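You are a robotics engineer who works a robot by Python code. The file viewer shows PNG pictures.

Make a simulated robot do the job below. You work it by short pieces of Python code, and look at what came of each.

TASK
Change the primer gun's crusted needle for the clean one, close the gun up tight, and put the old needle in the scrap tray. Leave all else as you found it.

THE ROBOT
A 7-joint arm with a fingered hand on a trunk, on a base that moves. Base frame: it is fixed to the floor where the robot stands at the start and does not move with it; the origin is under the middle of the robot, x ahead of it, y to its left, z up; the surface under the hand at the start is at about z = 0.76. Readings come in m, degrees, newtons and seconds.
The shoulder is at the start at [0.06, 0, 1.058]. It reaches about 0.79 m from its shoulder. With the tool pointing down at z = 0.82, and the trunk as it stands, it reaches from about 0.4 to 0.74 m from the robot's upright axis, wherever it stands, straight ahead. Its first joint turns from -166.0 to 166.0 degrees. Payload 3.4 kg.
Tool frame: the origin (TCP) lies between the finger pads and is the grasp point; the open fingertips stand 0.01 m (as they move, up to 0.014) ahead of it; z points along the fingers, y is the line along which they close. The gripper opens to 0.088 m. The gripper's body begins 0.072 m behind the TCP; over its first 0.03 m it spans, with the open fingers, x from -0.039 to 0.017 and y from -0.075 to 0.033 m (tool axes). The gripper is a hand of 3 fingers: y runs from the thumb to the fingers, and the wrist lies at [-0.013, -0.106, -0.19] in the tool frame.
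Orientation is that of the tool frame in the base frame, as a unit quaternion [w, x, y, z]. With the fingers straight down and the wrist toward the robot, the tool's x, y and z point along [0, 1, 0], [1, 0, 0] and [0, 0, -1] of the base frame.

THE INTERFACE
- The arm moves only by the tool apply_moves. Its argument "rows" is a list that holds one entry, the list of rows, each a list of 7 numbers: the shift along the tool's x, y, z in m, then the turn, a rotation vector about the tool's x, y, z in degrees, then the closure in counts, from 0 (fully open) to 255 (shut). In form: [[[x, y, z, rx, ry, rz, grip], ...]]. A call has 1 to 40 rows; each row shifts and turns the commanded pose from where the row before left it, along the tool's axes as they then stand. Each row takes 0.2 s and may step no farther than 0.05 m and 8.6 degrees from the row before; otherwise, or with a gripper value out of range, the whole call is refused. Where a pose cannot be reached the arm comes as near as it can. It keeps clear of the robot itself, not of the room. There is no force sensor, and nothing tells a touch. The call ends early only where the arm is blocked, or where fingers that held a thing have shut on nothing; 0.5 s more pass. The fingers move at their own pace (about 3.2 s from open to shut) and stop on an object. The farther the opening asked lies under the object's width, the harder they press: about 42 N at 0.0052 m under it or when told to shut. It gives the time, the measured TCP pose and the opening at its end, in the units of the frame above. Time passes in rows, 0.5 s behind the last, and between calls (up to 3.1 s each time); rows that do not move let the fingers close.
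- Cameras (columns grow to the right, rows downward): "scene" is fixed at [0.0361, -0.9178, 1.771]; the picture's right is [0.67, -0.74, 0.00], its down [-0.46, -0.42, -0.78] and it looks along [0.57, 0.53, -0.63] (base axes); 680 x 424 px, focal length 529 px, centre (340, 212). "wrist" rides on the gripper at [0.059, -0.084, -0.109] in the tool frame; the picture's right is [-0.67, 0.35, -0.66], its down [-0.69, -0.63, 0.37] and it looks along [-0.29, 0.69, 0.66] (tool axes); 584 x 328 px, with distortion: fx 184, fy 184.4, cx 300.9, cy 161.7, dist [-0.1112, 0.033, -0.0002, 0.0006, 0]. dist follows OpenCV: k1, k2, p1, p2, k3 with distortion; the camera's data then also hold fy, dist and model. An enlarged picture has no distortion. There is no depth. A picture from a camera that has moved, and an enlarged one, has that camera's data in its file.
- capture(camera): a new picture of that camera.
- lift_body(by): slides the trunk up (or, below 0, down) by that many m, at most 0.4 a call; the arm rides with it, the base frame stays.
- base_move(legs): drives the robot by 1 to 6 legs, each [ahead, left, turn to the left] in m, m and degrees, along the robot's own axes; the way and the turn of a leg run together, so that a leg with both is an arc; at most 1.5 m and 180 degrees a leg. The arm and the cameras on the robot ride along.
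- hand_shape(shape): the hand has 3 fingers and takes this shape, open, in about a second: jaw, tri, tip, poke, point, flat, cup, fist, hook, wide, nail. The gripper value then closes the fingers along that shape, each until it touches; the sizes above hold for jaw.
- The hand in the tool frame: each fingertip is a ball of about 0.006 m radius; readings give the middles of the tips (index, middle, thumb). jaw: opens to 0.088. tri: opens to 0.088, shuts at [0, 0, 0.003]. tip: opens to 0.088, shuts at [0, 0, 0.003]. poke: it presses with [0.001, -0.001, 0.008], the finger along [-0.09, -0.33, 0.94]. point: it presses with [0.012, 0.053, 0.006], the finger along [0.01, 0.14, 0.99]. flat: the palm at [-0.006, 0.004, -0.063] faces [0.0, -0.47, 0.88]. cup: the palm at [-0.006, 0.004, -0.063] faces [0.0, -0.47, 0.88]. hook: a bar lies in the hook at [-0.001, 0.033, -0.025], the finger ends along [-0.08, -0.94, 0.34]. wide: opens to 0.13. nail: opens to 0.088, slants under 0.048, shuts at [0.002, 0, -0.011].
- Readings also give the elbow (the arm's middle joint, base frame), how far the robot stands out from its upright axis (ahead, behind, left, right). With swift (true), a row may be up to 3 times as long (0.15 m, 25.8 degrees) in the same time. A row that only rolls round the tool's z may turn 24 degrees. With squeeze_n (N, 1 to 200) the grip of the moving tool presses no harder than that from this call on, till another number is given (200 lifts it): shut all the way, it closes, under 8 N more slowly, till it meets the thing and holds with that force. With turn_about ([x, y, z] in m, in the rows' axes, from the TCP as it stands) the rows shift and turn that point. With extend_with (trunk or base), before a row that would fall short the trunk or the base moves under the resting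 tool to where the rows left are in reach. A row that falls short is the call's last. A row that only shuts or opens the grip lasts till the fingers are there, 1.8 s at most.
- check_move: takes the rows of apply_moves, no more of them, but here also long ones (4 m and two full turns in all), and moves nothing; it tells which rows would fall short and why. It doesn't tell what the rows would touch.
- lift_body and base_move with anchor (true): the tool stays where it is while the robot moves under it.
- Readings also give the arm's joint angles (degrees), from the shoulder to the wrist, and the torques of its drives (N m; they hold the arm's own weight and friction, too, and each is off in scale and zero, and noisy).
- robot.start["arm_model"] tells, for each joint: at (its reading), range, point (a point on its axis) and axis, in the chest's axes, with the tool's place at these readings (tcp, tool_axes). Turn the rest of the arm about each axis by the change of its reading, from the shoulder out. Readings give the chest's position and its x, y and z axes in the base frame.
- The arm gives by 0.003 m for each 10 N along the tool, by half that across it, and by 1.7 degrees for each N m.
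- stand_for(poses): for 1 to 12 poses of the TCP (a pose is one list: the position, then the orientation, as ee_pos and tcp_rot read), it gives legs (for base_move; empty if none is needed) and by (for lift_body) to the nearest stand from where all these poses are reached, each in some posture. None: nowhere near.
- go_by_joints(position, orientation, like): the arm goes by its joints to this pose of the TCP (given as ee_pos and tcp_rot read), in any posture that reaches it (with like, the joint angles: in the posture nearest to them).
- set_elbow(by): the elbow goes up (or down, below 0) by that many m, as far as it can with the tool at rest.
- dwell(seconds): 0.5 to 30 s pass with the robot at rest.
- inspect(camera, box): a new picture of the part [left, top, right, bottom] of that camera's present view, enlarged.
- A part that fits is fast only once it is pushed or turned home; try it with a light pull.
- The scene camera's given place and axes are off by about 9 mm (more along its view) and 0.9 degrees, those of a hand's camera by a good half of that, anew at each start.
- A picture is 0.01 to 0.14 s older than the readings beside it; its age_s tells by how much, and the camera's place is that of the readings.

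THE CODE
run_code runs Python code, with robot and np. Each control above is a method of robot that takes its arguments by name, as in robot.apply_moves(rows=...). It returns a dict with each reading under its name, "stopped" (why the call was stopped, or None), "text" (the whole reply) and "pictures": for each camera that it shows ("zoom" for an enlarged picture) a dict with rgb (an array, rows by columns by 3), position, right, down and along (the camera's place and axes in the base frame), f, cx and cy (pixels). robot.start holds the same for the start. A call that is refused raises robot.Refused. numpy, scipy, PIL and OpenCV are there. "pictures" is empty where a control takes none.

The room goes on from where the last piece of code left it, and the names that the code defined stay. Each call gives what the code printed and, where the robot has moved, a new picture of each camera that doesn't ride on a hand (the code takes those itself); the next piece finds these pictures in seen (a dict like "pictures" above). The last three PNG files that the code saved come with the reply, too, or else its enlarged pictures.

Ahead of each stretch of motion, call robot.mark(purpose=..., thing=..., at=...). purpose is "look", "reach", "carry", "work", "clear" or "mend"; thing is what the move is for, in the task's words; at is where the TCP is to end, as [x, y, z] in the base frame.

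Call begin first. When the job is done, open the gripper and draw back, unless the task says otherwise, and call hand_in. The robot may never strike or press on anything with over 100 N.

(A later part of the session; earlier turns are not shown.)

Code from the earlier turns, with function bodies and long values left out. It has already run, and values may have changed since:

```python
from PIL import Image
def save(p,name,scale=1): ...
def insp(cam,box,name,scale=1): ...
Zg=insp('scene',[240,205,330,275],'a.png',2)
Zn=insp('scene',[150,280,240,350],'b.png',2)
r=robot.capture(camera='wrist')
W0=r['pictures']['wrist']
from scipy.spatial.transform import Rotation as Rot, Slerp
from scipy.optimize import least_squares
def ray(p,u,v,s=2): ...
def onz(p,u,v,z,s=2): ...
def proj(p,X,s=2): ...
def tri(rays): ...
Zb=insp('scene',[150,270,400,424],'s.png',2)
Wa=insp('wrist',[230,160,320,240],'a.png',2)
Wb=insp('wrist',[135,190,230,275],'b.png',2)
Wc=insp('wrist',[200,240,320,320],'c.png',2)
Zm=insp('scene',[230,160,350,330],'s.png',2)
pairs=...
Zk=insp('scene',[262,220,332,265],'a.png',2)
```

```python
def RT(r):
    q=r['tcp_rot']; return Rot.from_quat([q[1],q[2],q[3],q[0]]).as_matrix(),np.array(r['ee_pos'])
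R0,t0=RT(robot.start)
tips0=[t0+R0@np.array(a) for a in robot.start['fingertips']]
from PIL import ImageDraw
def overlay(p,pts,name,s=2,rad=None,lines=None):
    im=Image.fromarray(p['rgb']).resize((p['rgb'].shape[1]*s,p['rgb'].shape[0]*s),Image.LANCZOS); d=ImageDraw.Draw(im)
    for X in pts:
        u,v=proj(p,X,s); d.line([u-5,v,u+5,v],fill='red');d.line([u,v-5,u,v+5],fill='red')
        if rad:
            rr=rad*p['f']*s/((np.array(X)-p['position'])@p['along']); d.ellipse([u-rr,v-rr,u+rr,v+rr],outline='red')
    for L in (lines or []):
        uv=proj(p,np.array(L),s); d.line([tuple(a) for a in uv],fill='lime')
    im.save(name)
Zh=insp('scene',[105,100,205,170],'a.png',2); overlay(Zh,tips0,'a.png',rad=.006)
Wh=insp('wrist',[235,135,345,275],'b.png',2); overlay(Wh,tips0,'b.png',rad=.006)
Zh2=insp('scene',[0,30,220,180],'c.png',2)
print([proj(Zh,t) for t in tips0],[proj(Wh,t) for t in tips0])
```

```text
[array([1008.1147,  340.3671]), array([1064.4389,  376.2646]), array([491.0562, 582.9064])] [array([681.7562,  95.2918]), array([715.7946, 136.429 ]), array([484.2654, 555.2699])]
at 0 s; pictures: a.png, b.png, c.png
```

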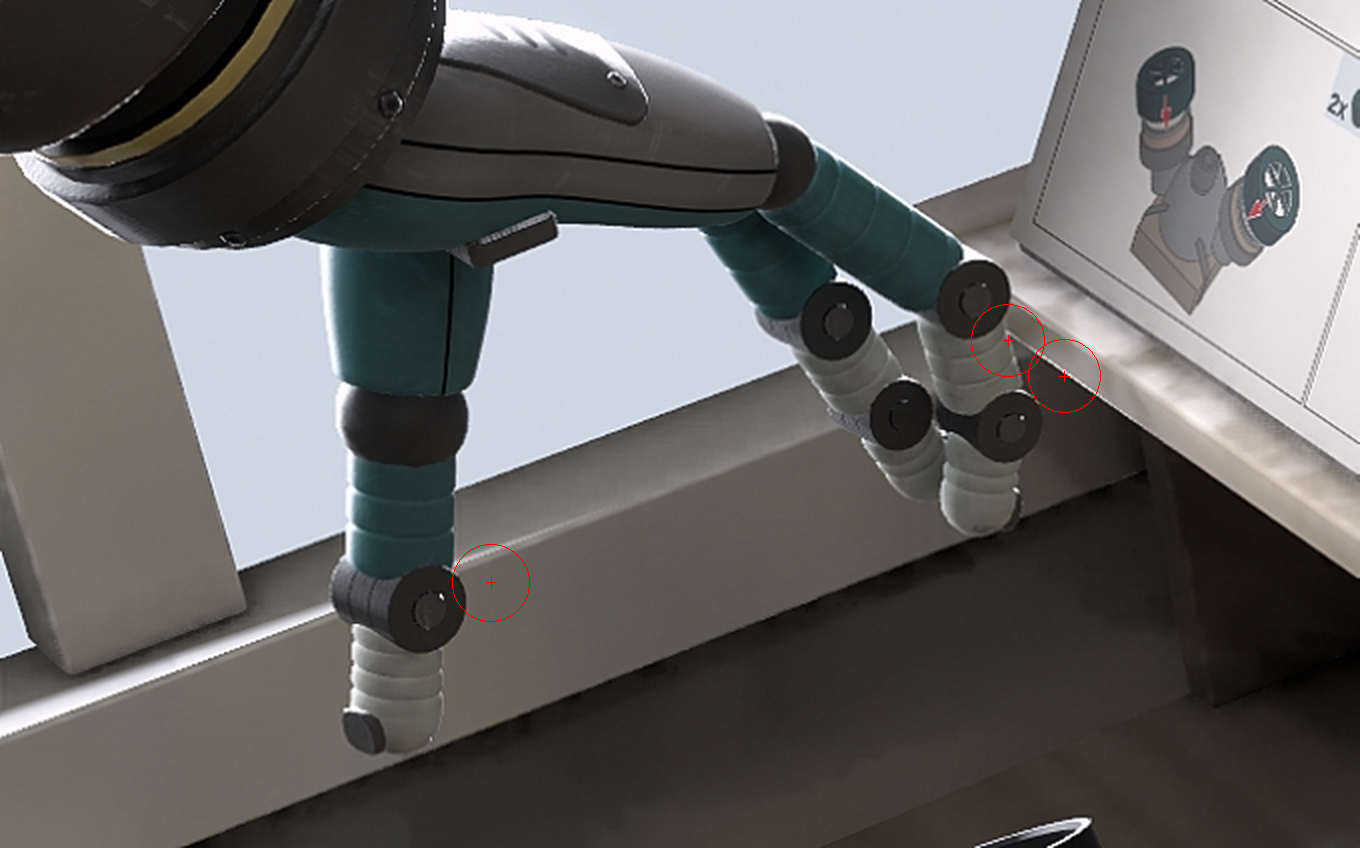

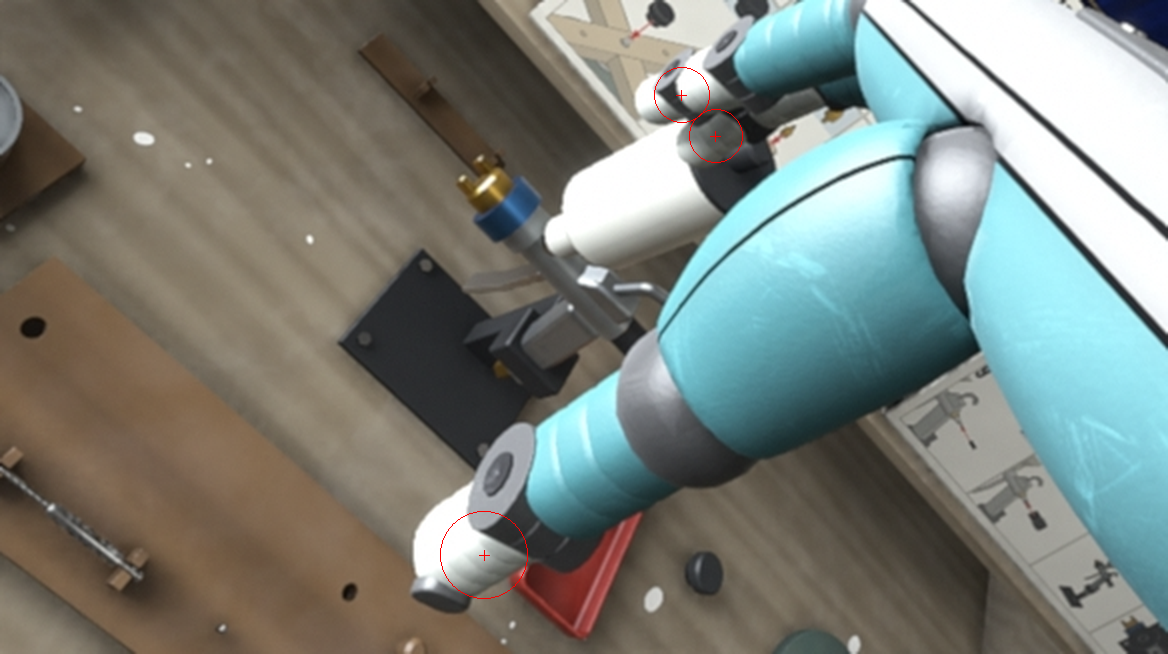

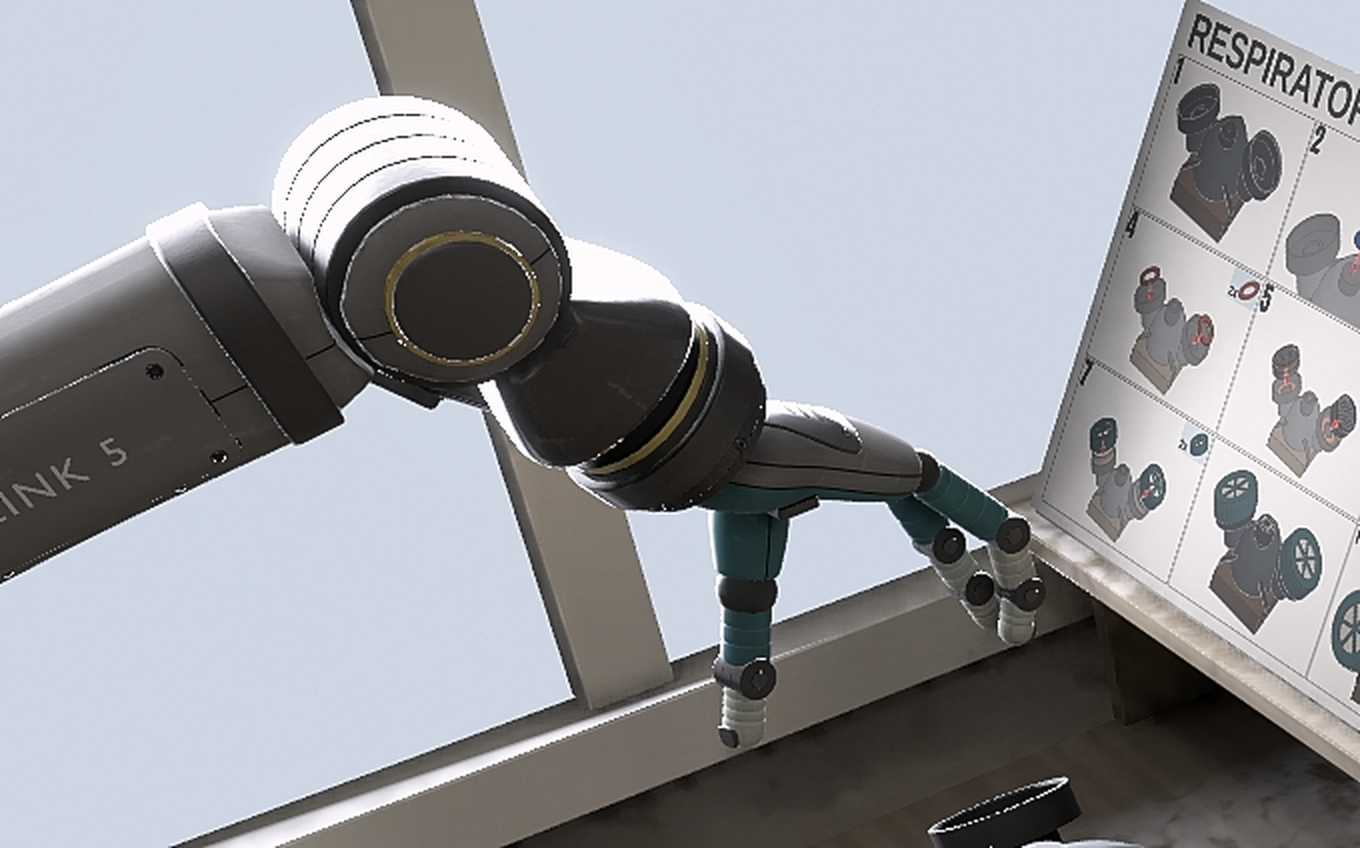

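```python
def camR(p):
    M=np.array([p['right'],p['down'],p['along']]).T
    U,_,Vt=np.linalg.svd(M); return U@Vt
def isscene(p): return abs(p['position'][2]-1.771)<1e-3 and abs(p['position'][1]+0.9178)<1e-3
def vkey(p): return tuple(np.round(p['position'],4))
CAL=dict(s=np.zeros(6),w=np.zeros(6),v={})
def fix(p,cal=None):
    cal=cal or CAL
    R=p.setdefault('_R',None)
    if R is None: R=p['_R']=camR(p)
    if isscene(p): d=cal['s']
    else: d=cal['w']+cal['v'].get(vkey(p),0)
    R2=R@Rot.from_rotvec(d[3:]).as_matrix()
    q=dict(p); q['position']=p['position']+R@d[:3]; q['right'],q['down'],q['along']=R2.T
    return q
OBS=[]   # (name,pic,u,v,sigma px in 2x picture)
KN=[]    # (X,pic,u,v,sigma)
for k,v in pairs.items():
    for a in v: OBS.append((k,a[0],a[1],a[2],2.0 if k not in('horn','trig','boltF') else 5))
for X,uv in zip(tips0,[(922,463),(979,497),(397,712)]): KN.append((X,Zh,*uv,6))
for X,uv in zip(tips0,[(662,97),(703,142),(458,558)]): KN.append((X,Wh,*uv,6))
for n,a,b in [('s3',(344,478),(143,138)),('s4',(283,456),(77,108)),('s5',(387,500),(188,165)),('s6',(412,495),(209,161))]:
    OBS+= [(n,Zm,*a,1.5),(n,Wh,*b,1.5)]
for n,a,b in [('s7',(813,529),(705,231)),('s8',(881,660),(779,357)),('s9',(733,790),(698,563))]:
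    OBS+= [(n,Zb,*a,1.5),(n,Wc,*b,1.5)]
TABLE=['spot','spot2','s3','s4','s5','s6','s7','s8','s9']
PTS={}
EXTRA=[]
def BA(verbose=True,sp=0.0004,sr=0.1):
    cnt={}
    for o in OBS: cnt.setdefault(o[0],[]).append(o)
    names=[n for n in cnt if len({vkey(o[1]) for o in cnt[n]})>1]
    views=sorted({vkey(o[1]) for o in OBS if not isscene(o[1]) and o[0] in names})
    x0=np.concatenate([CAL['s'],CAL['w'],[0.76]]+[CAL['v'].get(v,np.zeros(6)) for v in views]+[tri([ray(fix(o[1]),o[2],o[3]) for o in cnt[n]])[0] for n in names])
    nv=len(views)
    def un(x):
        return dict(s=x[:6],w=x[6:12],v={v:x[13+6*i:19+6*i] for i,v in enumerate(views)}),{n:x[13+6*nv+3*i:16+6*nv+3*i] for i,n in enumerate(names)}
    lab=[]
    def res(x,L=None):
        cal,P=un(x); out=[]; cache={}
        def F(p):
            if id(p) not in cache: cache[id(p)]=fix(p,cal)
            return cache[id(p)]
        for n,p,u,v,s in OBS:
            if n in P:
                e=(proj(F(p),P[n])-[u,v]); out+=list(e/s)
                if L is not None: L.append((n,'S' if isscene(p) else views.index(vkey(p)),np.round(e,1),s))
        c0=dict(cal);c0['v']={}
        for X,p,u,v,s in KN:
            e=(proj(fix(p,c0),X)-[u,v]); out+=list(e/s)
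            if L is not None: L.append(('known','S' if isscene(p) else 'W',np.round(e,1),s))
        out+=list(x[:3]/[.007,.007,.012])+list(x[3:6]/np.radians(.8))+list(x[6:9]/[.004,.004,.007])+list(x[9:12]/np.radians(.45))+[(x[12]-.76)/.004]
        for v in views: out+=list(cal['v'][v][:3]/sp)+list(cal['v'][v][3:]/np.radians(sr))
        for n in TABLE:
            if n in P: out.append((P[n][2]-x[12])/.0003)
        for f in EXTRA: out+=list(f(P,F))
        return np.array(out)
    sol=least_squares(res,x0,x_scale=0.001,loss='soft_l1',f_scale=2)
    cal,P=un(sol.x); CAL.update(cal); PTS.update(P); res(sol.x,lab)
    C=np.linalg.inv(sol.jac.T@sol.jac); sd=np.sqrt(np.diag(C))
    if verbose:
        print('cost',sol.cost,'table',sol.x[12],sd[12]); print('scene',CAL['s'][:3],np.degrees(CAL['s'][3:])); print('wrist',CAL['w'][:3],np.degrees(CAL['w'][3:]),'sd',sd[6:9],np.degrees(sd[9:12]))
        for i,v in enumerate(views): print(' view',i,CAL['v'][v][:3],np.degrees(CAL['v'][v][3:]))
        for i,n in enumerate(names): print(n,P[n],sd[13+6*nv+3*i:16+6*nv+3*i])
        print([l for l in lab if np.abs(l[2]).max()>1.5*l[3]])
BA()
AM=robot.start['arm_model']
def fk(q):
    R=np.eye(3);t=np.zeros(3);J=[];P=[]
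    for i in range(7):
        a=np.array(AM['axis'][i]);a=a/np.linalg.norm(a);p=np.array(AM['point'][i])
        J.append(R@a);P.append(R@p+t)
        Ri=Rot.from_rotvec(a*np.radians(q[i]-AM['at'][i])).as_matrix()
        t=t+R@(p-Ri@p);R=R@Ri
    return R@np.array(AM['tool_axes']).T,R@np.array(AM['tcp'])+t,np.array(J),np.array(P)
print(fk(np.zeros(7)))
```

```text
cost 5.364886687087983 table 0.7613527050743781 0.003268912978972277
scene [ 0.001  -0.0075  0.0061] [ 0.7555  0.6036 -0.019 ]
wrist [ 0.0046 -0.0019 -0.0027] [-0.1879 -0.3031  0.1781] sd [0.001  0.0012 0.0015] [0.3033 0.2651 0.2494]
 view 0 [-0.     -0.     -0.0001] [-0.0072 -0.0216  0.0115]
hole2 [0.5071 0.0161 0.7763] [0.0025 0.0022 0.0033]
hole1 [ 0.4859 -0.2322  0.7764] [0.0027 0.0023 0.0031]
pintop [ 0.4361 -0.1728  0.7878] [0.0025 0.0021 0.003 ]
pegtop [ 0.4767 -0.2868  0.7919] [0.0028 0.0024 0.0031]
ntip [0.4474 0.0289 0.7917] [0.0023 0.0021 0.0032]
ntail [ 0.4355 -0.1167  0.7914] [0.0024 0.002  0.003 ]
boardTL [0.4243 0.0466 0.7767] [0.0024 0.0022 0.0033]
boardBR [ 0.5062 -0.4094  0.776 ] [0.0033 0.003  0.0034]
boltL [ 0.62   -0.1465  0.7741] [0.0029 0.0022 0.0034]
boltF [ 0.6098 -0.2713  0.7741] [0.0036 0.003  0.0044]
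plateL [ 0.6098 -0.1343  0.7665] [0.0029 0.0022 0.0034]
spot [ 0.6576 -0.0716  0.7614] [0.0032 0.0024 0.0033]
spot2 [ 0.6042 -0.4779  0.7614] [0.0039 0.0033 0.0033]
washer [ 0.5433 -0.5027  0.7755] [0.0037 0.0034 0.0036]
horn [ 0.6474 -0.0914  0.9622] [0.0024 0.0021 0.0026]
trig [ 0.6455 -0.158   0.8722] [0.0028 0.0024 0.0032]
s3 [0.6389 0.0566 0.7613] [0.003  0.0026 0.0033]
s4 [0.6271 0.0969 0.7613] [0.003  0.0028 0.0033]
s5 [0.6438 0.0244 0.7614] [0.003  0.0026 0.0033]
s6 [0.6556 0.017  0.7614] [0.0031 0.0026 0.0033]
s7 [ 0.5283 -0.3619  0.7614] [0.0033 0.0028 0.0033]
s8 [ 0.5032 -0.4259  0.7613] [0.0034 0.003  0.0033]
s9 [ 0.4245 -0.4236  0.7613] [0.0033 0.003  0.0033]
[]
(array([[-0.0001, -0.7983,  0.6023],
       [ 1.    , -0.0003, -0.0002],
       [ 0.0004,  0.6023,  0.7983]]), array([0.0907, 0.0119, 0.7867]), array([[-0.0005,  0.0004, -1.    ],
       [ 0.0001,  1.    ,  0.0004],
       [ 0.0005, -0.0004,  1.    ],
       [ 0.    ,  1.    ,  0.0004],
       [ 0.0006, -0.0004,  1.    ],
       [-0.    ,  1.    ,  0.0004],
       [ 0.0005, -0.0004,  1.    ]]), array([[ 0.0604, -0.0004, -0.1532],
       [ 0.0605, -0.0005,  0.0003],
       [ 0.0606, -0.0005,  0.0785],
       [ 0.0949, -0.0005,  0.2607],
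       [ 0.0607, -0.0006,  0.3601],
       [ 0.0609, -0.0007,  0.5713],
       [ 0.0609, -0.0007,  0.6413]]))
at 0 s; pictures: none, as the robot has not moved
```

```python
zb=fix(Zb); zk=fix(Zk); zg=fix(Zg); zm=fix(Zm); zn=fix(Zn)
pl=[onz(zb,*a,.7665) for a in [(598,141),(797,318),(962,204)]]
print(pl,np.linalg.norm(pl[0]-pl[1]),np.linalg.norm(pl[2]-pl[1]))
A=pl[0]-pl[1];A/=np.linalg.norm(A);print(A,np.degrees(np.arctan2(A[0],A[1])),(pl[2]-pl[1])/np.linalg.norm(pl[2]-pl[1]))
b=[onz(zb,*a,.7763) for a in [(37,151),(262,27),(856,609),(616,795)]]
print(b); d=b[0]-b[3]; print(np.degrees(np.arctan2(d[0],d[1])));d=b[1]-b[2]; print(np.degrees(np.arctan2(d[0],d[1])))
print('tray',[onz(zb,*a,.781) for a in [(815,445),(925,548),(1257,292),(1143,205)]])
def setA(deg):
    global A,Bx,UP
    A=np.array([np.sin(np.radians(deg)),np.cos(np.radians(deg)),0]);Bx=np.array([A[1],-A[0],0]);UP=np.array([0,0,1.])
setA(4.5)
def onplane(p,u,v,P0,n,s=2):
    o,d=ray(p,u,v,s); return o+d*((P0-o)@n)/(d@n)
mid=(pl[1]+pl[2])/2
for n,(p,u,v) in dict(knobend=(zk,829,706),bodyend=(zk,566,503),hooktip=(zk,588,258),hooktop=(zk,470,125),cuptop=(zm,565,85),cupneck=(zg,518,255),brass=(zm,707,652)).items():
    print(n,onplane(p,u,v,mid,Bx))
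S0=robot.start['pictures']['scene']; s0=fix(S0)
for n,a in dict(edge1=(67,212),edge2=(240,424),sheetL=(421,281),sheetR=(616,412),sheet2L=(292,198),disc=(437,415),knob=(383,369)).items(): print(n,onz(s0,*a,.761,1))
def circ(C,ax,r,n=48):
    ax=np.array(ax,float);u=np.cross(ax,[0.3,0.2,0.9]);u/=np.linalg.norm(u);v=np.cross(ax,u)
    return [C+r*(u*np.cos(t)+v*np.sin(t)) for t in np.linspace(0,2*np.pi,n)]
K=onplane(zk,829,706,mid,Bx)
L=[circ(K,A,.0095),circ(K+.002*A,A,.011),circ(K+.024*A,A,.011),circ(K+.052*A,A,.012),circ(K+.052*A,A,.0095),circ(K+.14*A,A,.014),[K,K+.2*A]]
overlay(zk,[],'a.png',lines=L); overlay(fix(Wa),[],'b.png',lines=L)
```

```text
[array([ 0.6102, -0.1342,  0.7665]), array([ 0.5991, -0.2801,  0.7665]), array([ 0.6974, -0.2885,  0.7665])] 0.14628093837360814 0.09865109547053902
[0.076  0.9971 0.    ] 4.360697950228128 [ 0.9964 -0.085   0.    ]
[array([0.4247, 0.0463, 0.7763]), array([0.5443, 0.0365, 0.7763]), array([ 0.5062, -0.4096,  0.7763]), array([ 0.3878, -0.3997,  0.7763])]
4.72730395641532
4.8835067171643605
tray [array([ 0.5488, -0.3433,  0.781 ]), array([ 0.5431, -0.4125,  0.781 ]), array([ 0.7383, -0.4292,  0.781 ]), array([ 0.7432, -0.3589,  0.781 ])]
knobend [ 0.6496 -0.2672  0.951 ]
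bodyend [ 0.6535 -0.2175  0.9512]
hooktip [ 0.6529 -0.2251  0.9957]
hooktop [ 0.6546 -0.2034  1.0032]
cuptop [ 0.6591 -0.1468  1.1114]
cupneck [ 0.6591 -0.147   0.9708]
brass [ 0.653  -0.2236  0.809 ]
edge1 [0.44   0.5691 0.761 ]
edge2 [ 0.3466 -0.373   0.761 ]
sheetL [ 0.9333 -0.4112  0.761 ]
sheetR [ 0.8942 -0.9364  0.761 ]
sheet2L [0.9594 0.11   0.761 ]
disc [ 0.6353 -0.6612  0.761 ]
knob [ 0.6482 -0.5077  0.761 ]
at 0 s; pictures: a.png, b.png
```

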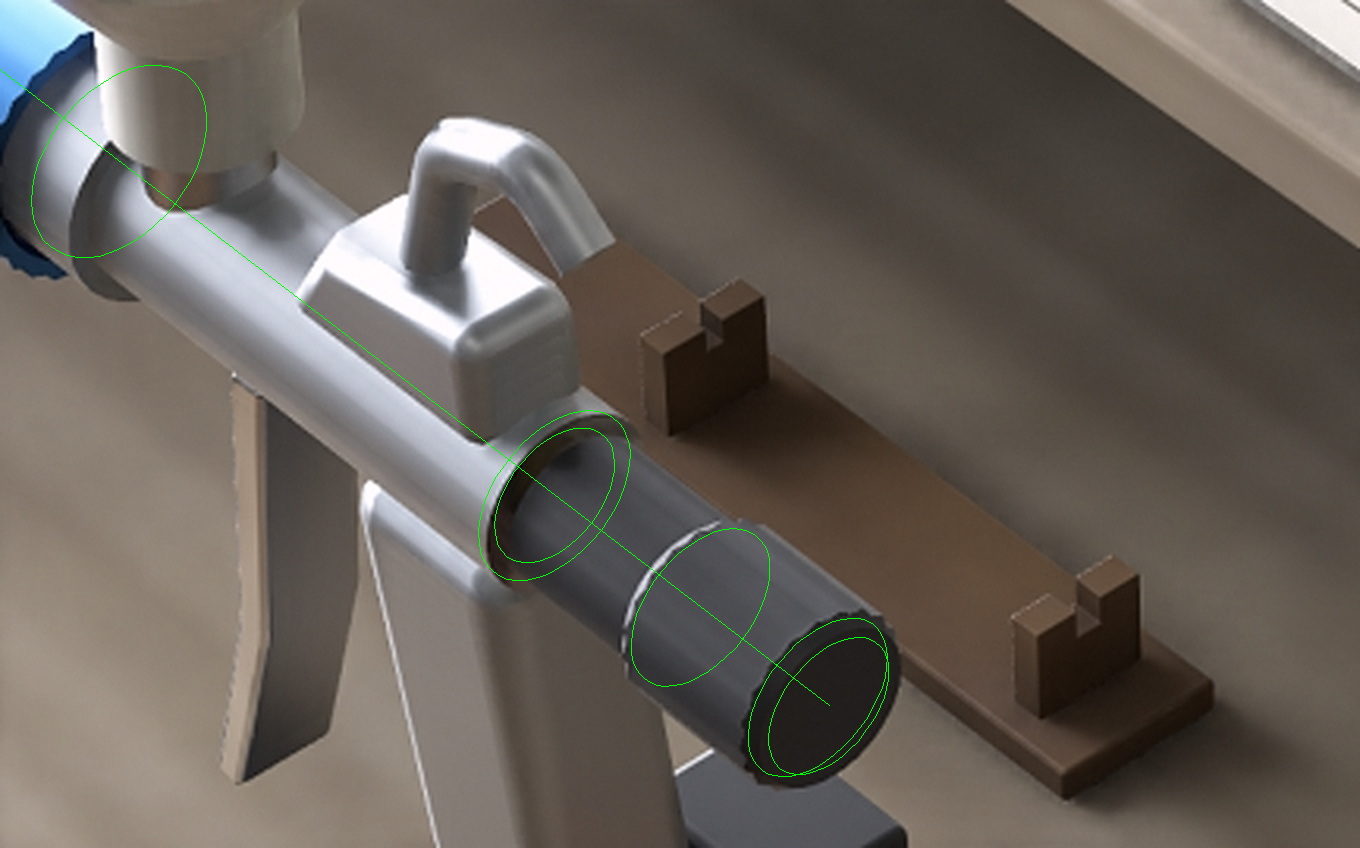

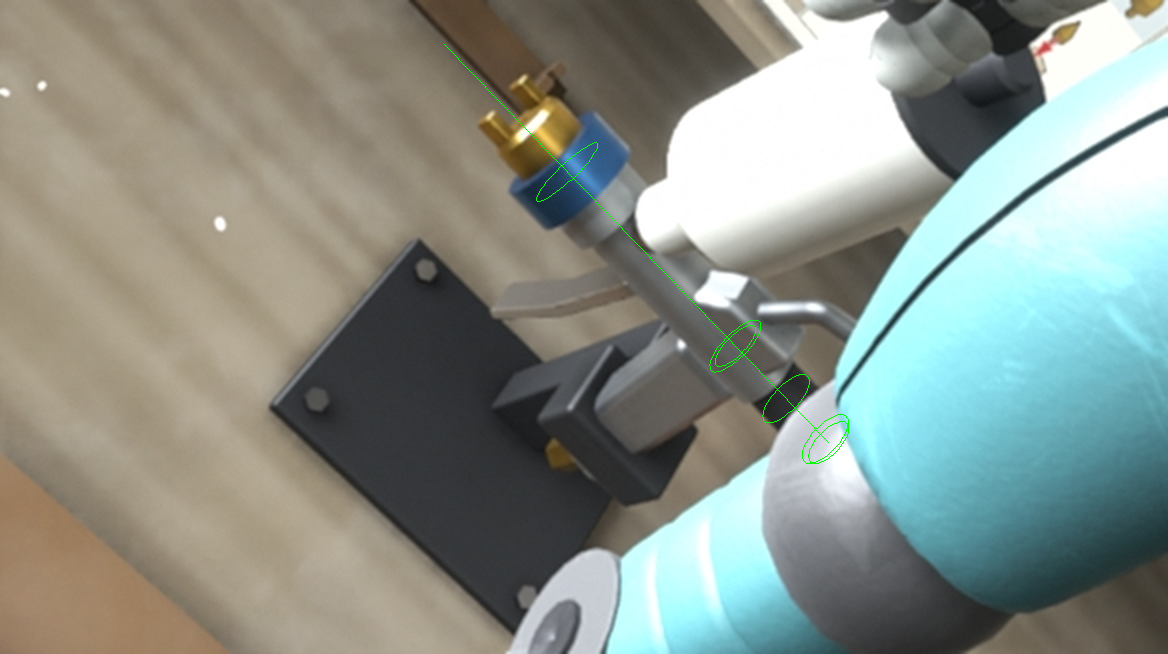

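```python
Wg=insp('wrist',[255,165,305,215],'s.png',2)
wa=fix(Wa); setA(4.7)
X,e=tri([ray(zk,566,503),ray(wa,771,384)]);print(X,e)
X2,e=tri([ray(zk,435,258),ray(wa,764,313)]);print(X2,e)
print((X-mid)@Bx,(X2-mid)@Bx)
K=onplane(zk,831,706,X,Bx); print(K)
L=[circ(K,A,.0105),circ(K+.002*A,A,.012),circ(K+.023*A,A,.012),circ(K+.05*A,A,.012),circ(K+.05*A,A,.0105),circ(K+.132*A,A,.014),[K,K+.2*A]]
overlay(zk,[],'a.png',lines=L); overlay(fix(Wg),[],'b.png',lines=L)
```

```text
[ 0.6439 -0.228   0.9635] [0.0004632426870612618, 0.0004632426870610145]
[ 0.6484 -0.202   0.9848] [0.00035624681077900226, 0.0003562468107788249]
-0.009003037509593088 -0.006597818737166159
[ 0.6397 -0.278   0.9646]
at 0 s; pictures: s.png, a.png, b.png
```

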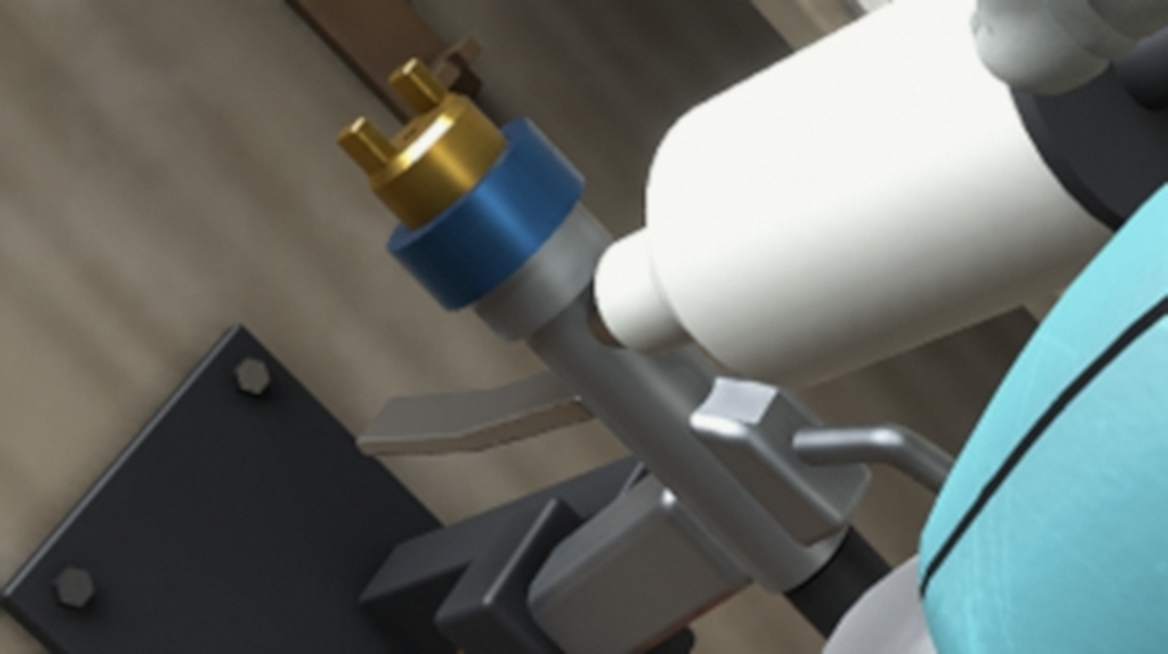

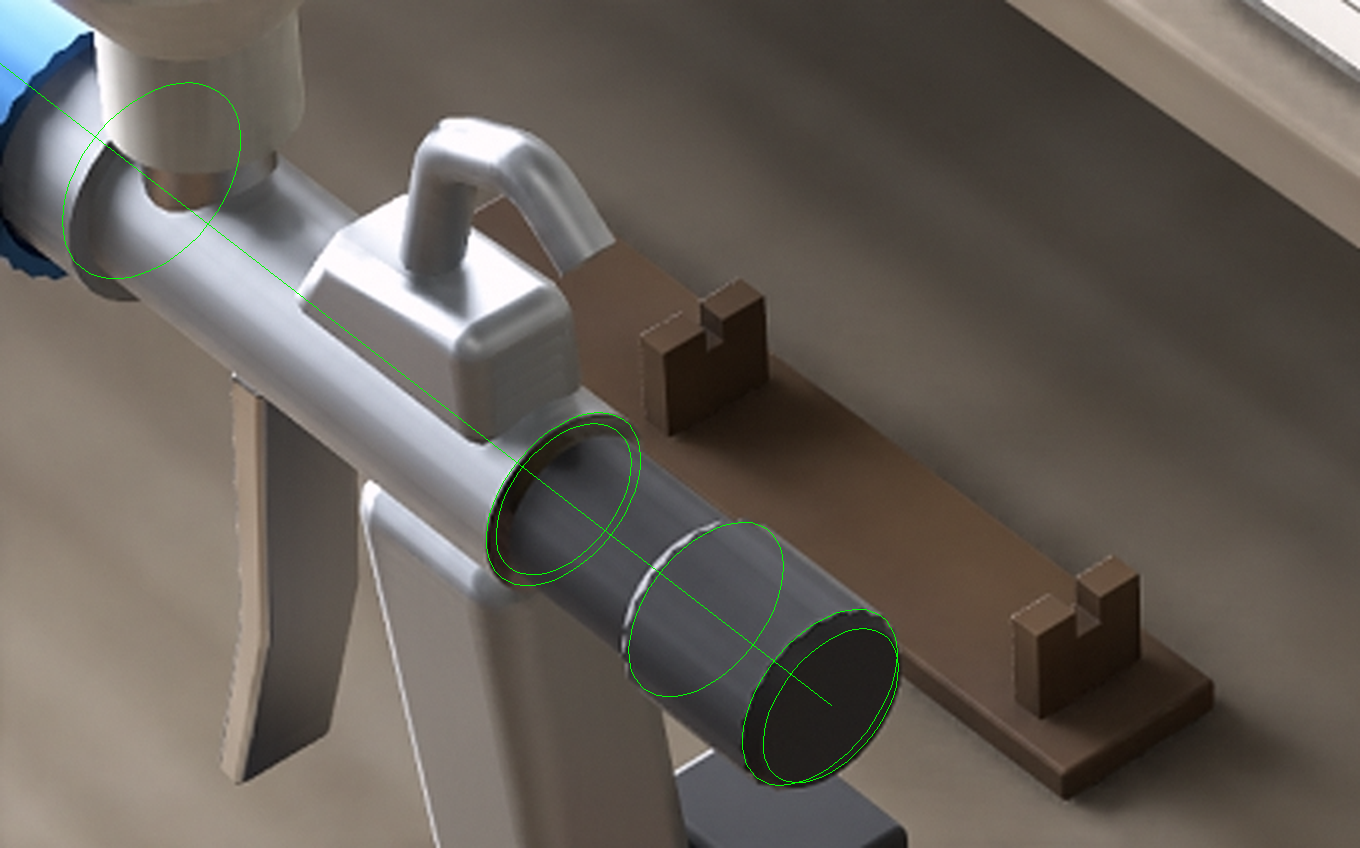

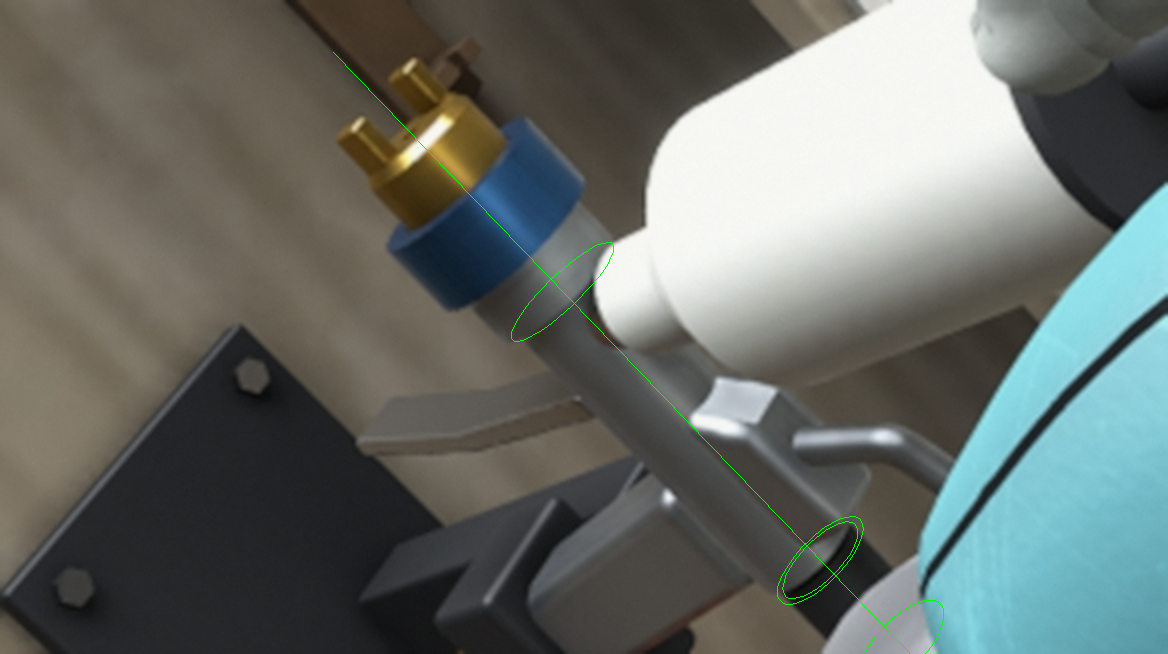

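```python
Wf=insp('wrist',[0,190,260,328],'a.png',2); Zf=insp('scene',[0,250,280,424],'b.png',2)
print('hose',onz(zb,440,785,0.01),onz(zb,385,845,0.01),onz(fix(Wb),245,470,.01),onz(fix(Wb),300,590,.01),onz(fix(Wb),430,650,.01))
print('leg',onz(zb,30,560,0))
def Rax(phi):  # fingers along the gun axis
    return np.array([UP,Bx,A]).T@Rot.from_euler('z',phi,degrees=True).as_matrix()
def Rdn(yaw=0,tilt=0):  # fingers down, tool x along the gun axis; tilt swings the fingers about it toward +x
    return Rot.from_euler('z',yaw,degrees=True).as_matrix()@Rot.from_rotvec(-A*np.radians(tilt)).as_matrix()@np.array([A,Bx,-UP]).T
def quat(R):
    q=Rot.from_matrix(R).as_quat(); return [float(q[3]),float(q[0]),float(q[1]),float(q[2])]
LIM=np.array(AM['range'])
def ik(R,t,chest,q0,w=0.0005):
    def f(q):
        Rq,tq,_,_=fk(q)
        return np.concatenate([(tq+chest-t)*10,Rot.from_matrix(Rq@R.T).as_rotvec(),(q-q0)*w*0.1,[q[2]*w*.1]])
    s=least_squares(f,np.clip(q0,LIM[:,0]+1,LIM[:,1]-1),bounds=(LIM[:,0],LIM[:,1]))
    return s.x,np.linalg.norm(s.fun[:6])
q0=np.array(AM['at'])
Kg=K+.012*A
for chest in ([.08,-.45,1.0],[.1,-.48,1.0],[.1,-.48,1.057]):
    chest=np.array(chest);print(chest); q=np.array([0,30,0,60,80,70,0.])
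    for n,R,t in [('k%d'%ph,Rax(ph),Kg) for ph in (0,60,100,125,140,60,0,-30,-55)]+[('kback',Rax(0),Kg-.06*A),('peg',Rdn(30),np.array([.477,-.287,.82])),('pin',Rdn(30),np.array([.436,-.173,.795])),('new',Rdn(),np.array([.438,-.09,.791])),('ins0',Rdn(0,45),K-.1*A),('ins1',Rdn(0,45),K+.03*A),('ins1d',Rdn(0,0),K+.03*A),('tray',Rdn(90),np.array([.68,-.39,.775])),('tray',Rdn(-90),np.array([.6,-.385,.775]))]:
        q,e=ik(R,t,chest,q); print(n,np.round(q),round(e,3),fk(q)[3][3]+chest)
```

```text
hose [0.5782 0.0869 0.01  ] [0.5266 0.0796 0.01  ] [0.3941 0.0011 0.01  ] [ 0.3534 -0.0842  0.01  ] [ 0.3581 -0.1824  0.01  ]
leg [0.4954 0.4508 0.    ]
[ 0.08 -0.45  1.  ]
k0 [ -2.  36.  -2. 111. 128.  69. -63.] 0.0 [ 0.3197 -0.4447  1.1922]
k60 [-10.  29. -12.  99.  81.  57.  27.] 0.0 [ 0.2949 -0.4306  1.2119]
k100 [ -7.  41. -12.  75.  62.  81.  77.] 0.0 [ 0.3368 -0.4325  1.1739]
k125 [ -3.  54.  -7.  55.  61.  99. 104.] 0.0 [ 0.3707 -0.4441  1.1266]
k140 [ -0.  63.  -3.  41.  63. 108. 121.] 0.0 [ 0.3886 -0.4519  1.0865]
k60 [-2. 28. -3. 99. 77. 53. 28.] 0.0 [ 0.2948 -0.4458  1.2128]
k0 [ -4.  36.  -4. 111. 128.  70. -63.] 0.0 [ 0.3197 -0.4401  1.1921]
k-30 [ -3.  47.  -3. 103. 133.  89. -91.] 0.0 [ 0.3546 -0.4426  1.1522]
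k-55 [  -2.   57.   -3.   90.  130.  102. -109.] 0.0 [ 0.3777 -0.4437  1.1129]
kback [  4.  36.  -6. 111. 120.  75. -60.] 0.0 [ 0.3192 -0.4649  1.1923]
peg [ -49.    9.  -26.  139.  135.    6. -135.] 0.0 [ 0.1995 -0.4058  1.2523]
pin [ -90.   26.  -45.  131.  158.    4. -129.] 0.0 [ 0.1639 -0.3152  1.2242]
new [-95.  42. -40. 105. 160. -28. -93.] 0.0 [ 0.1462 -0.2543  1.1749]
ins0 [-47.  11. -32. 133.  26. -46. -10.] 0.0 [ 0.2086 -0.4052  1.2499]
ins1 [-50.  21. -16. 117.  55. -49. -30.] 0.0 [ 0.2294 -0.3605  1.2305]
ins1d [ -12.   25.   19.   85.  141.  -44. -126.] 0.0 [ 0.2747 -0.41    1.2224]
tray [  -2.   67.  -15.   50.   54.   73. -111.] 0.0 [ 0.3935 -0.4506  1.0708]
tray [-61.  78. -71.  78.  35.  72.  93.] 0.0 [ 0.2953 -0.2423  1.0416]
[ 0.1  -0.48  1.  ]
k0 [ -7.  33.  -2. 116. 133.  68. -67.] 0.0 [ 0.33   -0.4611  1.2   ]
k60 [-14.  25. -11. 105.  84.  52.  26.] 0.0 [ 0.3    -0.4533  1.2212]
k100 [-11.  37. -11.  82.  63.  77.  77.] 0.0 [ 0.3415 -0.4517  1.1885]
k125 [ -6.  48.  -7.  65.  61.  94. 102.] 0.0 [ 0.3762 -0.4604  1.1489]
k140 [ -4.  56.  -3.  55.  62. 103. 117.] 0.0 [ 0.3948 -0.4671  1.1183]
k60 [ -7.  25.  -3. 105.  81.  50.  27.] 0.0 [ 0.3009 -0.4655  1.2218]
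k0 [-10.  33.  -5. 116. 134.  69. -66.] 0.0 [ 0.3293 -0.4535  1.1998]
k-30 [ -8.  45.  -4. 108. 137.  90. -93.] 0.0 [ 0.3666 -0.4524  1.1607]
k-55 [  -8.   55.   -4.   96.  134.  103. -112.] 0.0 [ 0.3909 -0.4524  1.1232]
kback [ -1.  32.  -6. 117. 125.  74. -64.] 0.0 [ 0.3289 -0.4806  1.2019]
peg [-10.   8.  21. 140.  53.  -8. -50.] 0.0 [ 0.2263 -0.4561  1.2534]
pin [-35.  21.  20. 129.  80. -22. -61.] 0.0 [ 0.2563 -0.3999  1.2312]
new [-51.  39.  19.  99. 113. -51. -62.] 0.0 [ 0.2719 -0.3261  1.1814]
ins0 [-23.   8.  -1. 135.  36. -50. -20.] 0.0 [ 0.2255 -0.4532  1.2533]
ins1 [-37.  21.   5. 116.  59. -57. -37.] 0.0 [ 0.2602 -0.4025  1.2305]
ins1d [ -11.   25.   26.   86.  134.  -48. -118.] 0.0 [ 0.2944 -0.4387  1.2224]
tray [  -3.   60.   -8.   62.   50.   66. -111.] 0.0 [ 0.4033 -0.4731  1.1003]
tray [-65.  75. -67.  80.  32.  72.  98.] 0.0 [ 0.297  -0.2627  1.0544]
[ 0.1   -0.48   1.057]
k0 [ -7.  44.  -1. 113. 135.  73. -73.] 0.0 [ 0.3635 -0.4576  1.2225]
k60 [-13.  33. -10. 106.  91.  52.  15.] 0.0 [ 0.3276 -0.4479  1.2573]
k100 [-12.  43. -13.  84.  67.  74.  70.] 0.0 [ 0.3594 -0.4457  1.2253]
k125 [-7. 54. -8. 67. 62. 91. 96.] 0.0 [ 0.3892 -0.4563  1.1842]
k140 [ -4.  61.  -5.  55.  62. 100. 111.] 0.0 [ 0.4051 -0.4646  1.1517]
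k60 [ -9.  33.  -6. 106.  89.  50.  15.] 0.0 [ 0.3283 -0.457   1.258 ]
k0 [-11.  44.  -6. 113. 137.  75. -71.] 0.0 [ 0.3621 -0.4446  1.2219]
k-30 [ -9.  56.  -5. 103. 139.  94. -97.] 0.0 [ 0.3921 -0.4453  1.176 ]
k-55 [  -9.   65.   -5.   89.  135.  107. -114.] 0.0 [ 0.409  -0.4464  1.1354]
kback [ -2.  43.  -6. 114. 128.  79. -69.] 0.0 [ 0.3635 -0.4779  1.224 ]
peg [ -72.   27.  -41.  139.  153.   19. -137.] 0.0 [ 0.2257 -0.3531  1.2776]
pin [ -95.   42.  -42.  127.  164.   10. -122.] 0.0 [ 0.1684 -0.2877  1.2356]
new [-95.  54. -37.  98. 164. -27. -88.] 0.0 [ 0.1592 -0.2525  1.1879]
ins0 [-52.  23. -30. 135.  32. -55.  -3.] 0.0 [ 0.2531 -0.391   1.2863]
ins1 [-54.  31. -14. 116.  57. -56. -23.] 0.0 [ 0.2638 -0.3536  1.2628]
ins1d [ -17.   28.   19.   91.  131.  -40. -111.] 0.0 [ 0.3036 -0.4262  1.2708]
tray [  -4.   68.  -11.   59.   55.   63. -116.] 0.0 [ 0.4149 -0.4694  1.1216]
tray [-23.  58.   3.  78. 143. -69. -39.] 0.0 [ 0.381  -0.3862  1.1644]
at 0 s; pictures: a.png, b.png
```

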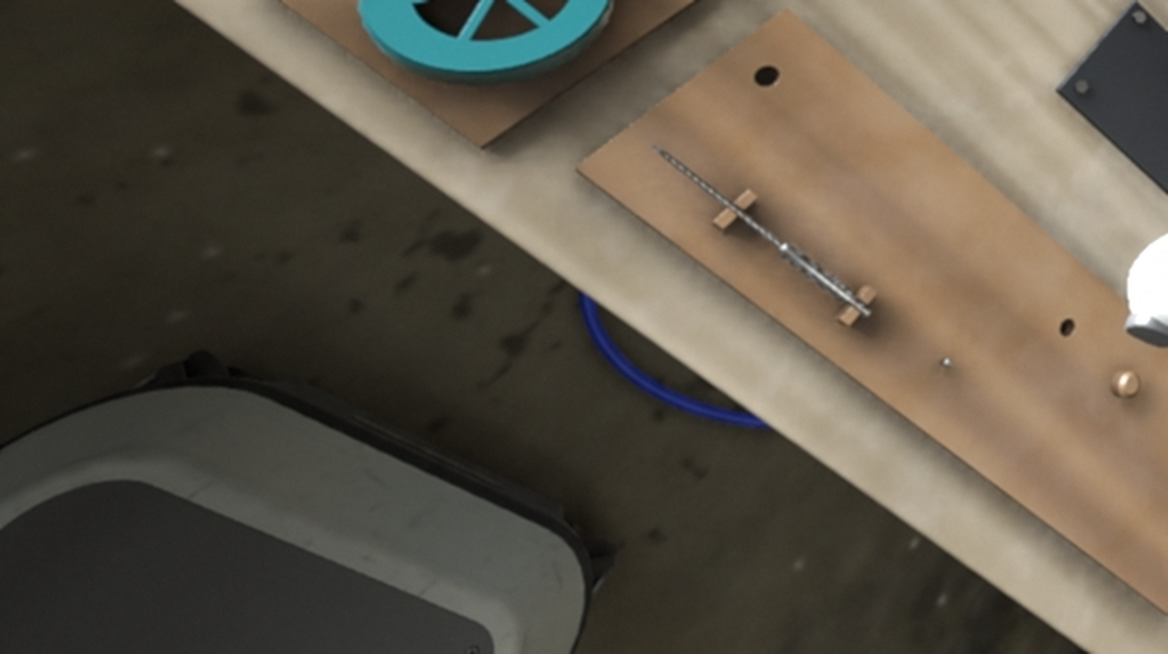

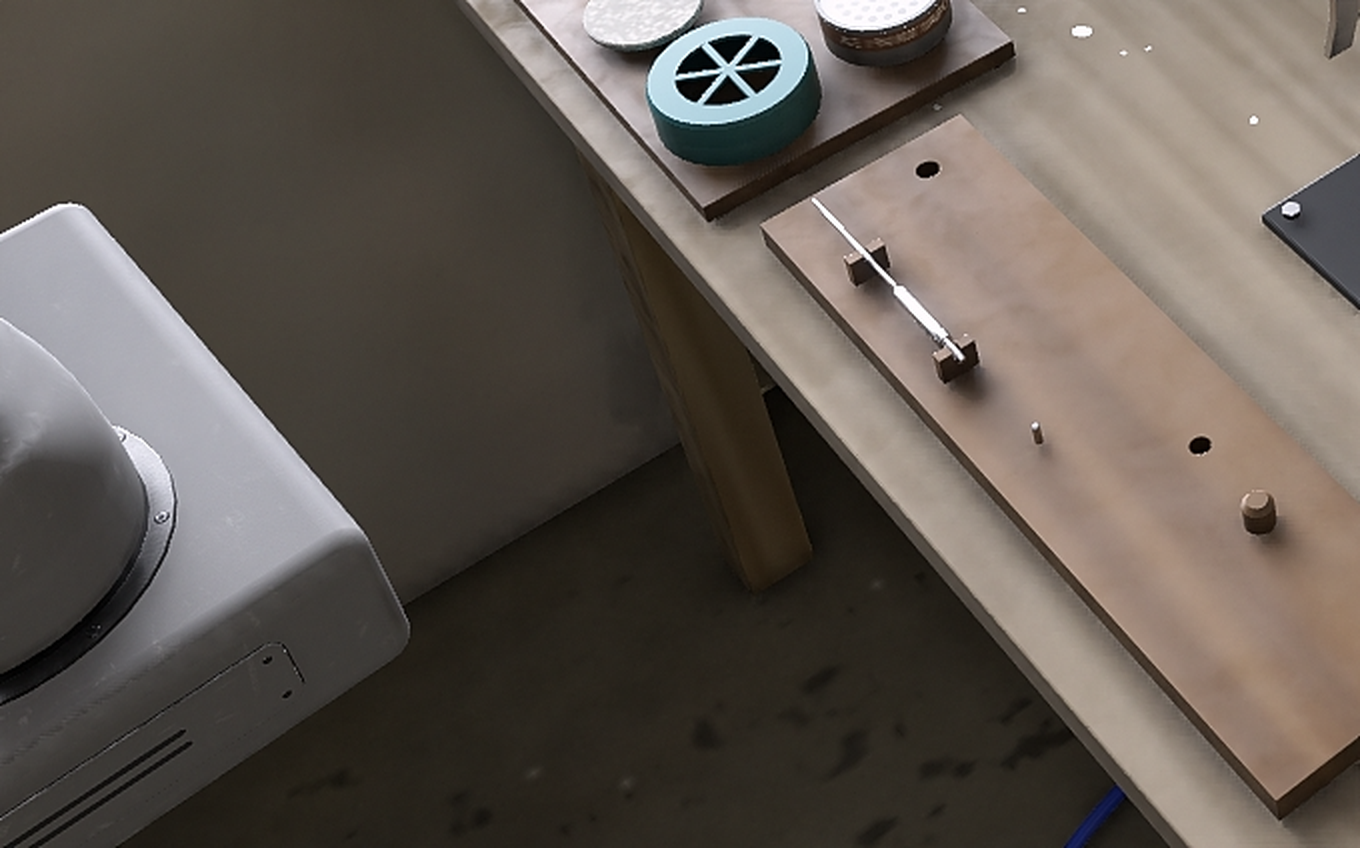

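```python
def ik0(R,t,chest,q0,j3=0):
    def f(q):
        Rq,tq,_,_=fk(q)
        return np.concatenate([(tq+chest-t)*10,Rot.from_matrix(Rq@R.T).as_rotvec(),[(q[2]-j3)*1e-4]])
    s=least_squares(f,np.clip(q0,LIM[:,0]+1,LIM[:,1]-1),bounds=(LIM[:,0],LIM[:,1]))
    return s.x,np.linalg.norm(s.fun[:6])
SC=s0['position']
def clear_view(q,chest,X):
    R,t,J,P=fk(q); P=P+chest;t=t+chest
    pts=[(P[1]+(P[3]-P[1])*s,.05) for s in np.linspace(0,1,8)]+[(P[3]+(P[5]-P[3])*s,.048) for s in np.linspace(0,1,10)]+[(P[5]+J[6]*s,.04) for s in (.04,.08,.11)]+[(P[5]+J[6]*s,.025) for s in (.14,.17)]
    d=(SC-X)/np.linalg.norm(SC-X)
    return min(np.linalg.norm(np.cross(p-X,d))-r for p,r in pts)
G=X.copy()
for chest in ([.05,-.38,.92],[.06,-.42,.92],[.06,-.42,.86]):
    chest=np.array(chest);print(chest)
    for n,R,t in [('k%d'%ph,Rax(ph),Kg) for ph in (130,115,90,30,0,-50,-65)]+[('kback',Rax(-50),Kg-.06*A)]+[('peg%d'%y,Rdn(y),np.array([.477,-.287,.82])) for y in (0,45,90)]+[('pin%d'%y,Rdn(y),np.array([.436,-.173,.795])) for y in (0,45,90)]+[('new',Rdn(),np.array([.438,-.09,.791])),('ins0d',Rdn(0,0),K-.1*A),('ins1d',Rdn(0,0),K+.03*A),('ins0',Rdn(0,40),K-.1*A),('ins1',Rdn(0,40),K+.03*A),('tray',Rdn(90),np.array([.68,-.39,.775])),('tray',Rdn(-90),np.array([.6,-.385,.775]))]:
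        q,e=ik0(R,t,chest,np.array([0,30,0,90,40,60,0.])); print(n,np.round(q),round(e,3),round(clear_view(q,chest,t if not n.startswith('ins') else G),3))
```

```text
[ 0.05 -0.38  0.92]
k130 [  9.  69.   3.  14.  60. 115. 129.] 0.081 0.01
k115 [  8.  61.  -0.  26.  56. 109. 111.] 0.0 0.012
k90 [ 8. 41. -0. 60. 53. 86. 79.] 0.0 0.014
k30 [ 9. 25.  0. 97. 89. 57. -2.] 0.0 0.022
k0 [  9.  29.   0. 102. 113.  66. -46.] 0.0 0.025
k-50 [  9.  48.   0.  87. 124.  95. -92.] 0.0 0.027
k-65 [   9.   54.    0.   77.  124.  102. -102.] 0.0 0.027
kback [ 16.  49.   0.  84. 120.  99. -88.] 0.0 0.028
peg0 [-19.  -4.  -0. 134. -43.  21.  60.] 0.0 -0.001
peg45 [ -3.  -0.  -0. 130.  49.  29. -77.] 0.0 -0.009
peg90 [   2.   15.    0.  111.   44.   61. -112.] 0.0 -0.001
pin0 [-43.   4.  -0. 130. -57.  32.  94.] 0.0 0.0
pin45 [-27.   1.   0. 134.  42.  12. -52.] 0.0 -0.005
pin90 [ -17.   13.    0.  119.   51.   46. -105.] 0.0 -0.0
new [-52.  16.   0. 115. -53.  39.  97.] 0.0 0.002
ins0d [ 0. 15. -0. 82. -4. 45.  6.] 0.0 -0.034
ins1d [-17.  23.  -0.  72. -17.  51.  28.] 0.0 0.003
ins0 [ -1.   1.  -0. 122.  17. -20. -15.] 0.0 0.047
ins1 [-23.   8.  -0. 113.  60. -31. -50.] 0.0 -0.014
tray [ 12.  78.   1.  14.  36.  90. -97.] 0.049 -0.038
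tray [-12.  44.  -0.  74. -36.  77. 120.] 0.0 0.006
[ 0.06 -0.42  0.92]
k130 [  4.  69.  -0.  14.  63. 115. 131.] 0.02 0.011
k115 [  4.  52.  -0.  42.  55. 102. 108.] 0.0 0.012
k90 [ 4. 37. -0. 67. 54. 81. 80.] 0.0 0.014
k30 [  4.  22.   0. 101.  93.  52.  -4.] 0.0 0.022
k0 [  4.  27.   0. 106. 118.  63. -49.] 0.0 0.025
k-50 [  4.  45.   0.  91. 127.  94. -96.] 0.0 0.027
k-65 [   4.   52.    0.   82.  126.  101. -106.] 0.0 0.027
kback [ 11.  46.   0.  90. 122.  98. -92.] 0.0 0.028
peg0 [-27.  -3.  -0. 133. -48.  26.  72.] 0.0 -0.001
peg45 [-11.  -1.   0. 131.  46.  24. -68.] 0.0 -0.009
peg90 [  -4.   13.    0.  114.   45.   57. -108.] 0.0 -0.008
pin0 [-49.   8.   0. 125. -55.  36.  97.] 0.0 0.0
pin45 [-35.   4.   0. 131.  21.   9. -25.] 0.0 -0.005
pin90 [ -24.   13.    0.  118.   52.   42. -100.] 0.0 -0.007
new [-57.  21.   0. 108. -50.  44.  97.] 0.0 0.002
ins0d [-6. 13.  0. 85. -9. 45. 14.] 0.0 -0.036
ins1d [-22.  24.  -0.  71. -20.  53.  34.] 0.0 0.003
ins0 [ -9.  -1.   0. 123.  35. -23. -30.] 0.0 0.047
ins1 [ -29.   10.   -0.  111. -112.   36.  125.] 0.0 -0.014
tray [  8.  70.   0.  29.  37.  85. -98.] 0.0 -0.031
tray [-17.  44.  -0.  74. -35.  79. 123.] 0.0 0.006
[ 0.06 -0.42  0.86]
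k130 [  4.  63.  -2.  14.  68. 114. 137.] 0.094 0.011
k115 [  4.  62.  -0.  14.  60. 112. 124.] 0.008 0.012
k90 [ 4. 36. -0. 56. 53. 88. 88.] 0.0 0.014
k30 [ 4. 17.  0. 96. 85. 52.  8.] 0.0 0.022
k0 [  4.  20.   0. 103. 113.  59. -40.] 0.0 0.025
k-50 [  4.  37.   0.  92. 128.  89. -90.] 0.0 0.027
k-65 [   4.   44.    0.   84.  127.   97. -100.] 0.0 0.027
kback [ 11.  38.   0.  91. 123.  94. -86.] 0.0 0.028
peg0 [-27. -10.   0. 127. -34.  35.  56.] 0.0 -0.001
peg45 [-11.  -8.   0. 125.  32.  33. -52.] 0.0 -0.009
peg90 [  -4.    7.    0.  109.   41.   64. -100.] 0.0 -0.02
pin0 [-49.   1.   0. 121. -45.  44.  83.] 0.0 0.0
pin45 [-35.  -4.   0. 127.   9.  21. -13.] 0.0 -0.005
pin90 [-24.   7.   0. 114.  44.  49. -89.] 0.0 -0.023
new [-57.  15.   0. 104. -44.  50.  87.] 0.0 0.002
ins0d [-6. 14. -0. 73. -7. 57. 12.] 0.0 -0.035
ins1d [-22.  26.  -0.  57. -18.  65.  30.] 0.0 0.003
ins0 [  -9.   -6.    0.  117. -121.   15.  125.] 0.0 0.047
ins1 [-29.   6.  -0. 104. -97.  33. 107.] 0.0 -0.014
tray [  8.  72.   0.  14.  37.  95. -90.] 0.012 -0.039
tray [-17.  40.  -0.  70. -34.  86. 119.] 0.0 0.006
at 0 s; pictures: none, as the robot has not moved
```

```python
robot.mark(purpose='reach',thing="primer gun's rear knob",at=[float(a) for a in Kg])
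r=robot.base_move(legs=[[0.06,-0.41,0]]); print(r['text']); LAST=r
def wfull(name='w.png'):
    p=robot.capture(camera='wrist')['pictures']['wrist']; 
    if name: save(p,name,2)
    return p
def wpix(p,X):
    q=fix(p); d=np.array(X)-q['position']; c=np.array([d@q['right'],d@q['down'],d@q['along']])
    x,y=c[0]/c[2],c[1]/c[2]; r2=x*x+y*y; k=1+p['dist'][0]*r2+p['dist'][1]*r2*r2
    return p['cx']+p['f']*x*k,p['cy']+p['fy']*y*k
def wz(X,name,h=28,full=None):
    full=full or wfull(None); u,v=wpix(full,X); w=h*584/328
    u=np.clip(u,w,584-w);v=np.clip(v,h,328-h)
    p=insp('wrist',[float(u-w),float(v-h),float(u+w),float(v+h)],name,2); p['read']=LAST; return p
def sz(X,name,h=30):
    u,v=proj(fix(S0),X,1); w=h*680/424
    u=np.clip(u,w,680-w);v=np.clip(v,h,424-h)
    p=insp('scene',[float(u-w),float(v-h),float(u+w),float(v+h)],name,2); p['read']=LAST; return p
W1=wfull('a.png')
W1g=wz(G+[0,0,-.07],'b.png',45,W1); W1b=wz([.46,-.24,.78],'c.png',45,W1)
```

```text
t: 2.6
ee_pos: [0.5211, -0.4676, 1.2396]
tcp_rot: [0.002, 0.705, 0.709, 0.0]
opening: 0.0876
shape: jaw
fingertips: [[0.0046, 0.0488, 0.0017], [-0.0088, 0.0501, 0.0038], [-0.0002, -0.0498, 0.0013]]
joint angles: [10.9, -5.0, -2.7, 81.0, 8.6, 68.0, -14.3]
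joint torques: [0.04, -5.77, 0.31, -5.22, 0.01, -0.41, 0.05]
elbow: [0.132, -0.4157, 1.3202]
trunk travel left (down, up): [-0.531, 0.059]
robot x, y, heading: [0.0555, -0.4113, 0.6]
stands out: [0.525, 0.245, 0.26, 0.261]
chest position: [0.0592, -0.4118, 1.056]
chest axes: [[1.0, 0.0062, 0.0006], [-0.0062, 1.0, -0.0012], [-0.0006, 0.0012, 1.0]]
at 3 s; pictures: scene, a.png, b.png, c.png
```

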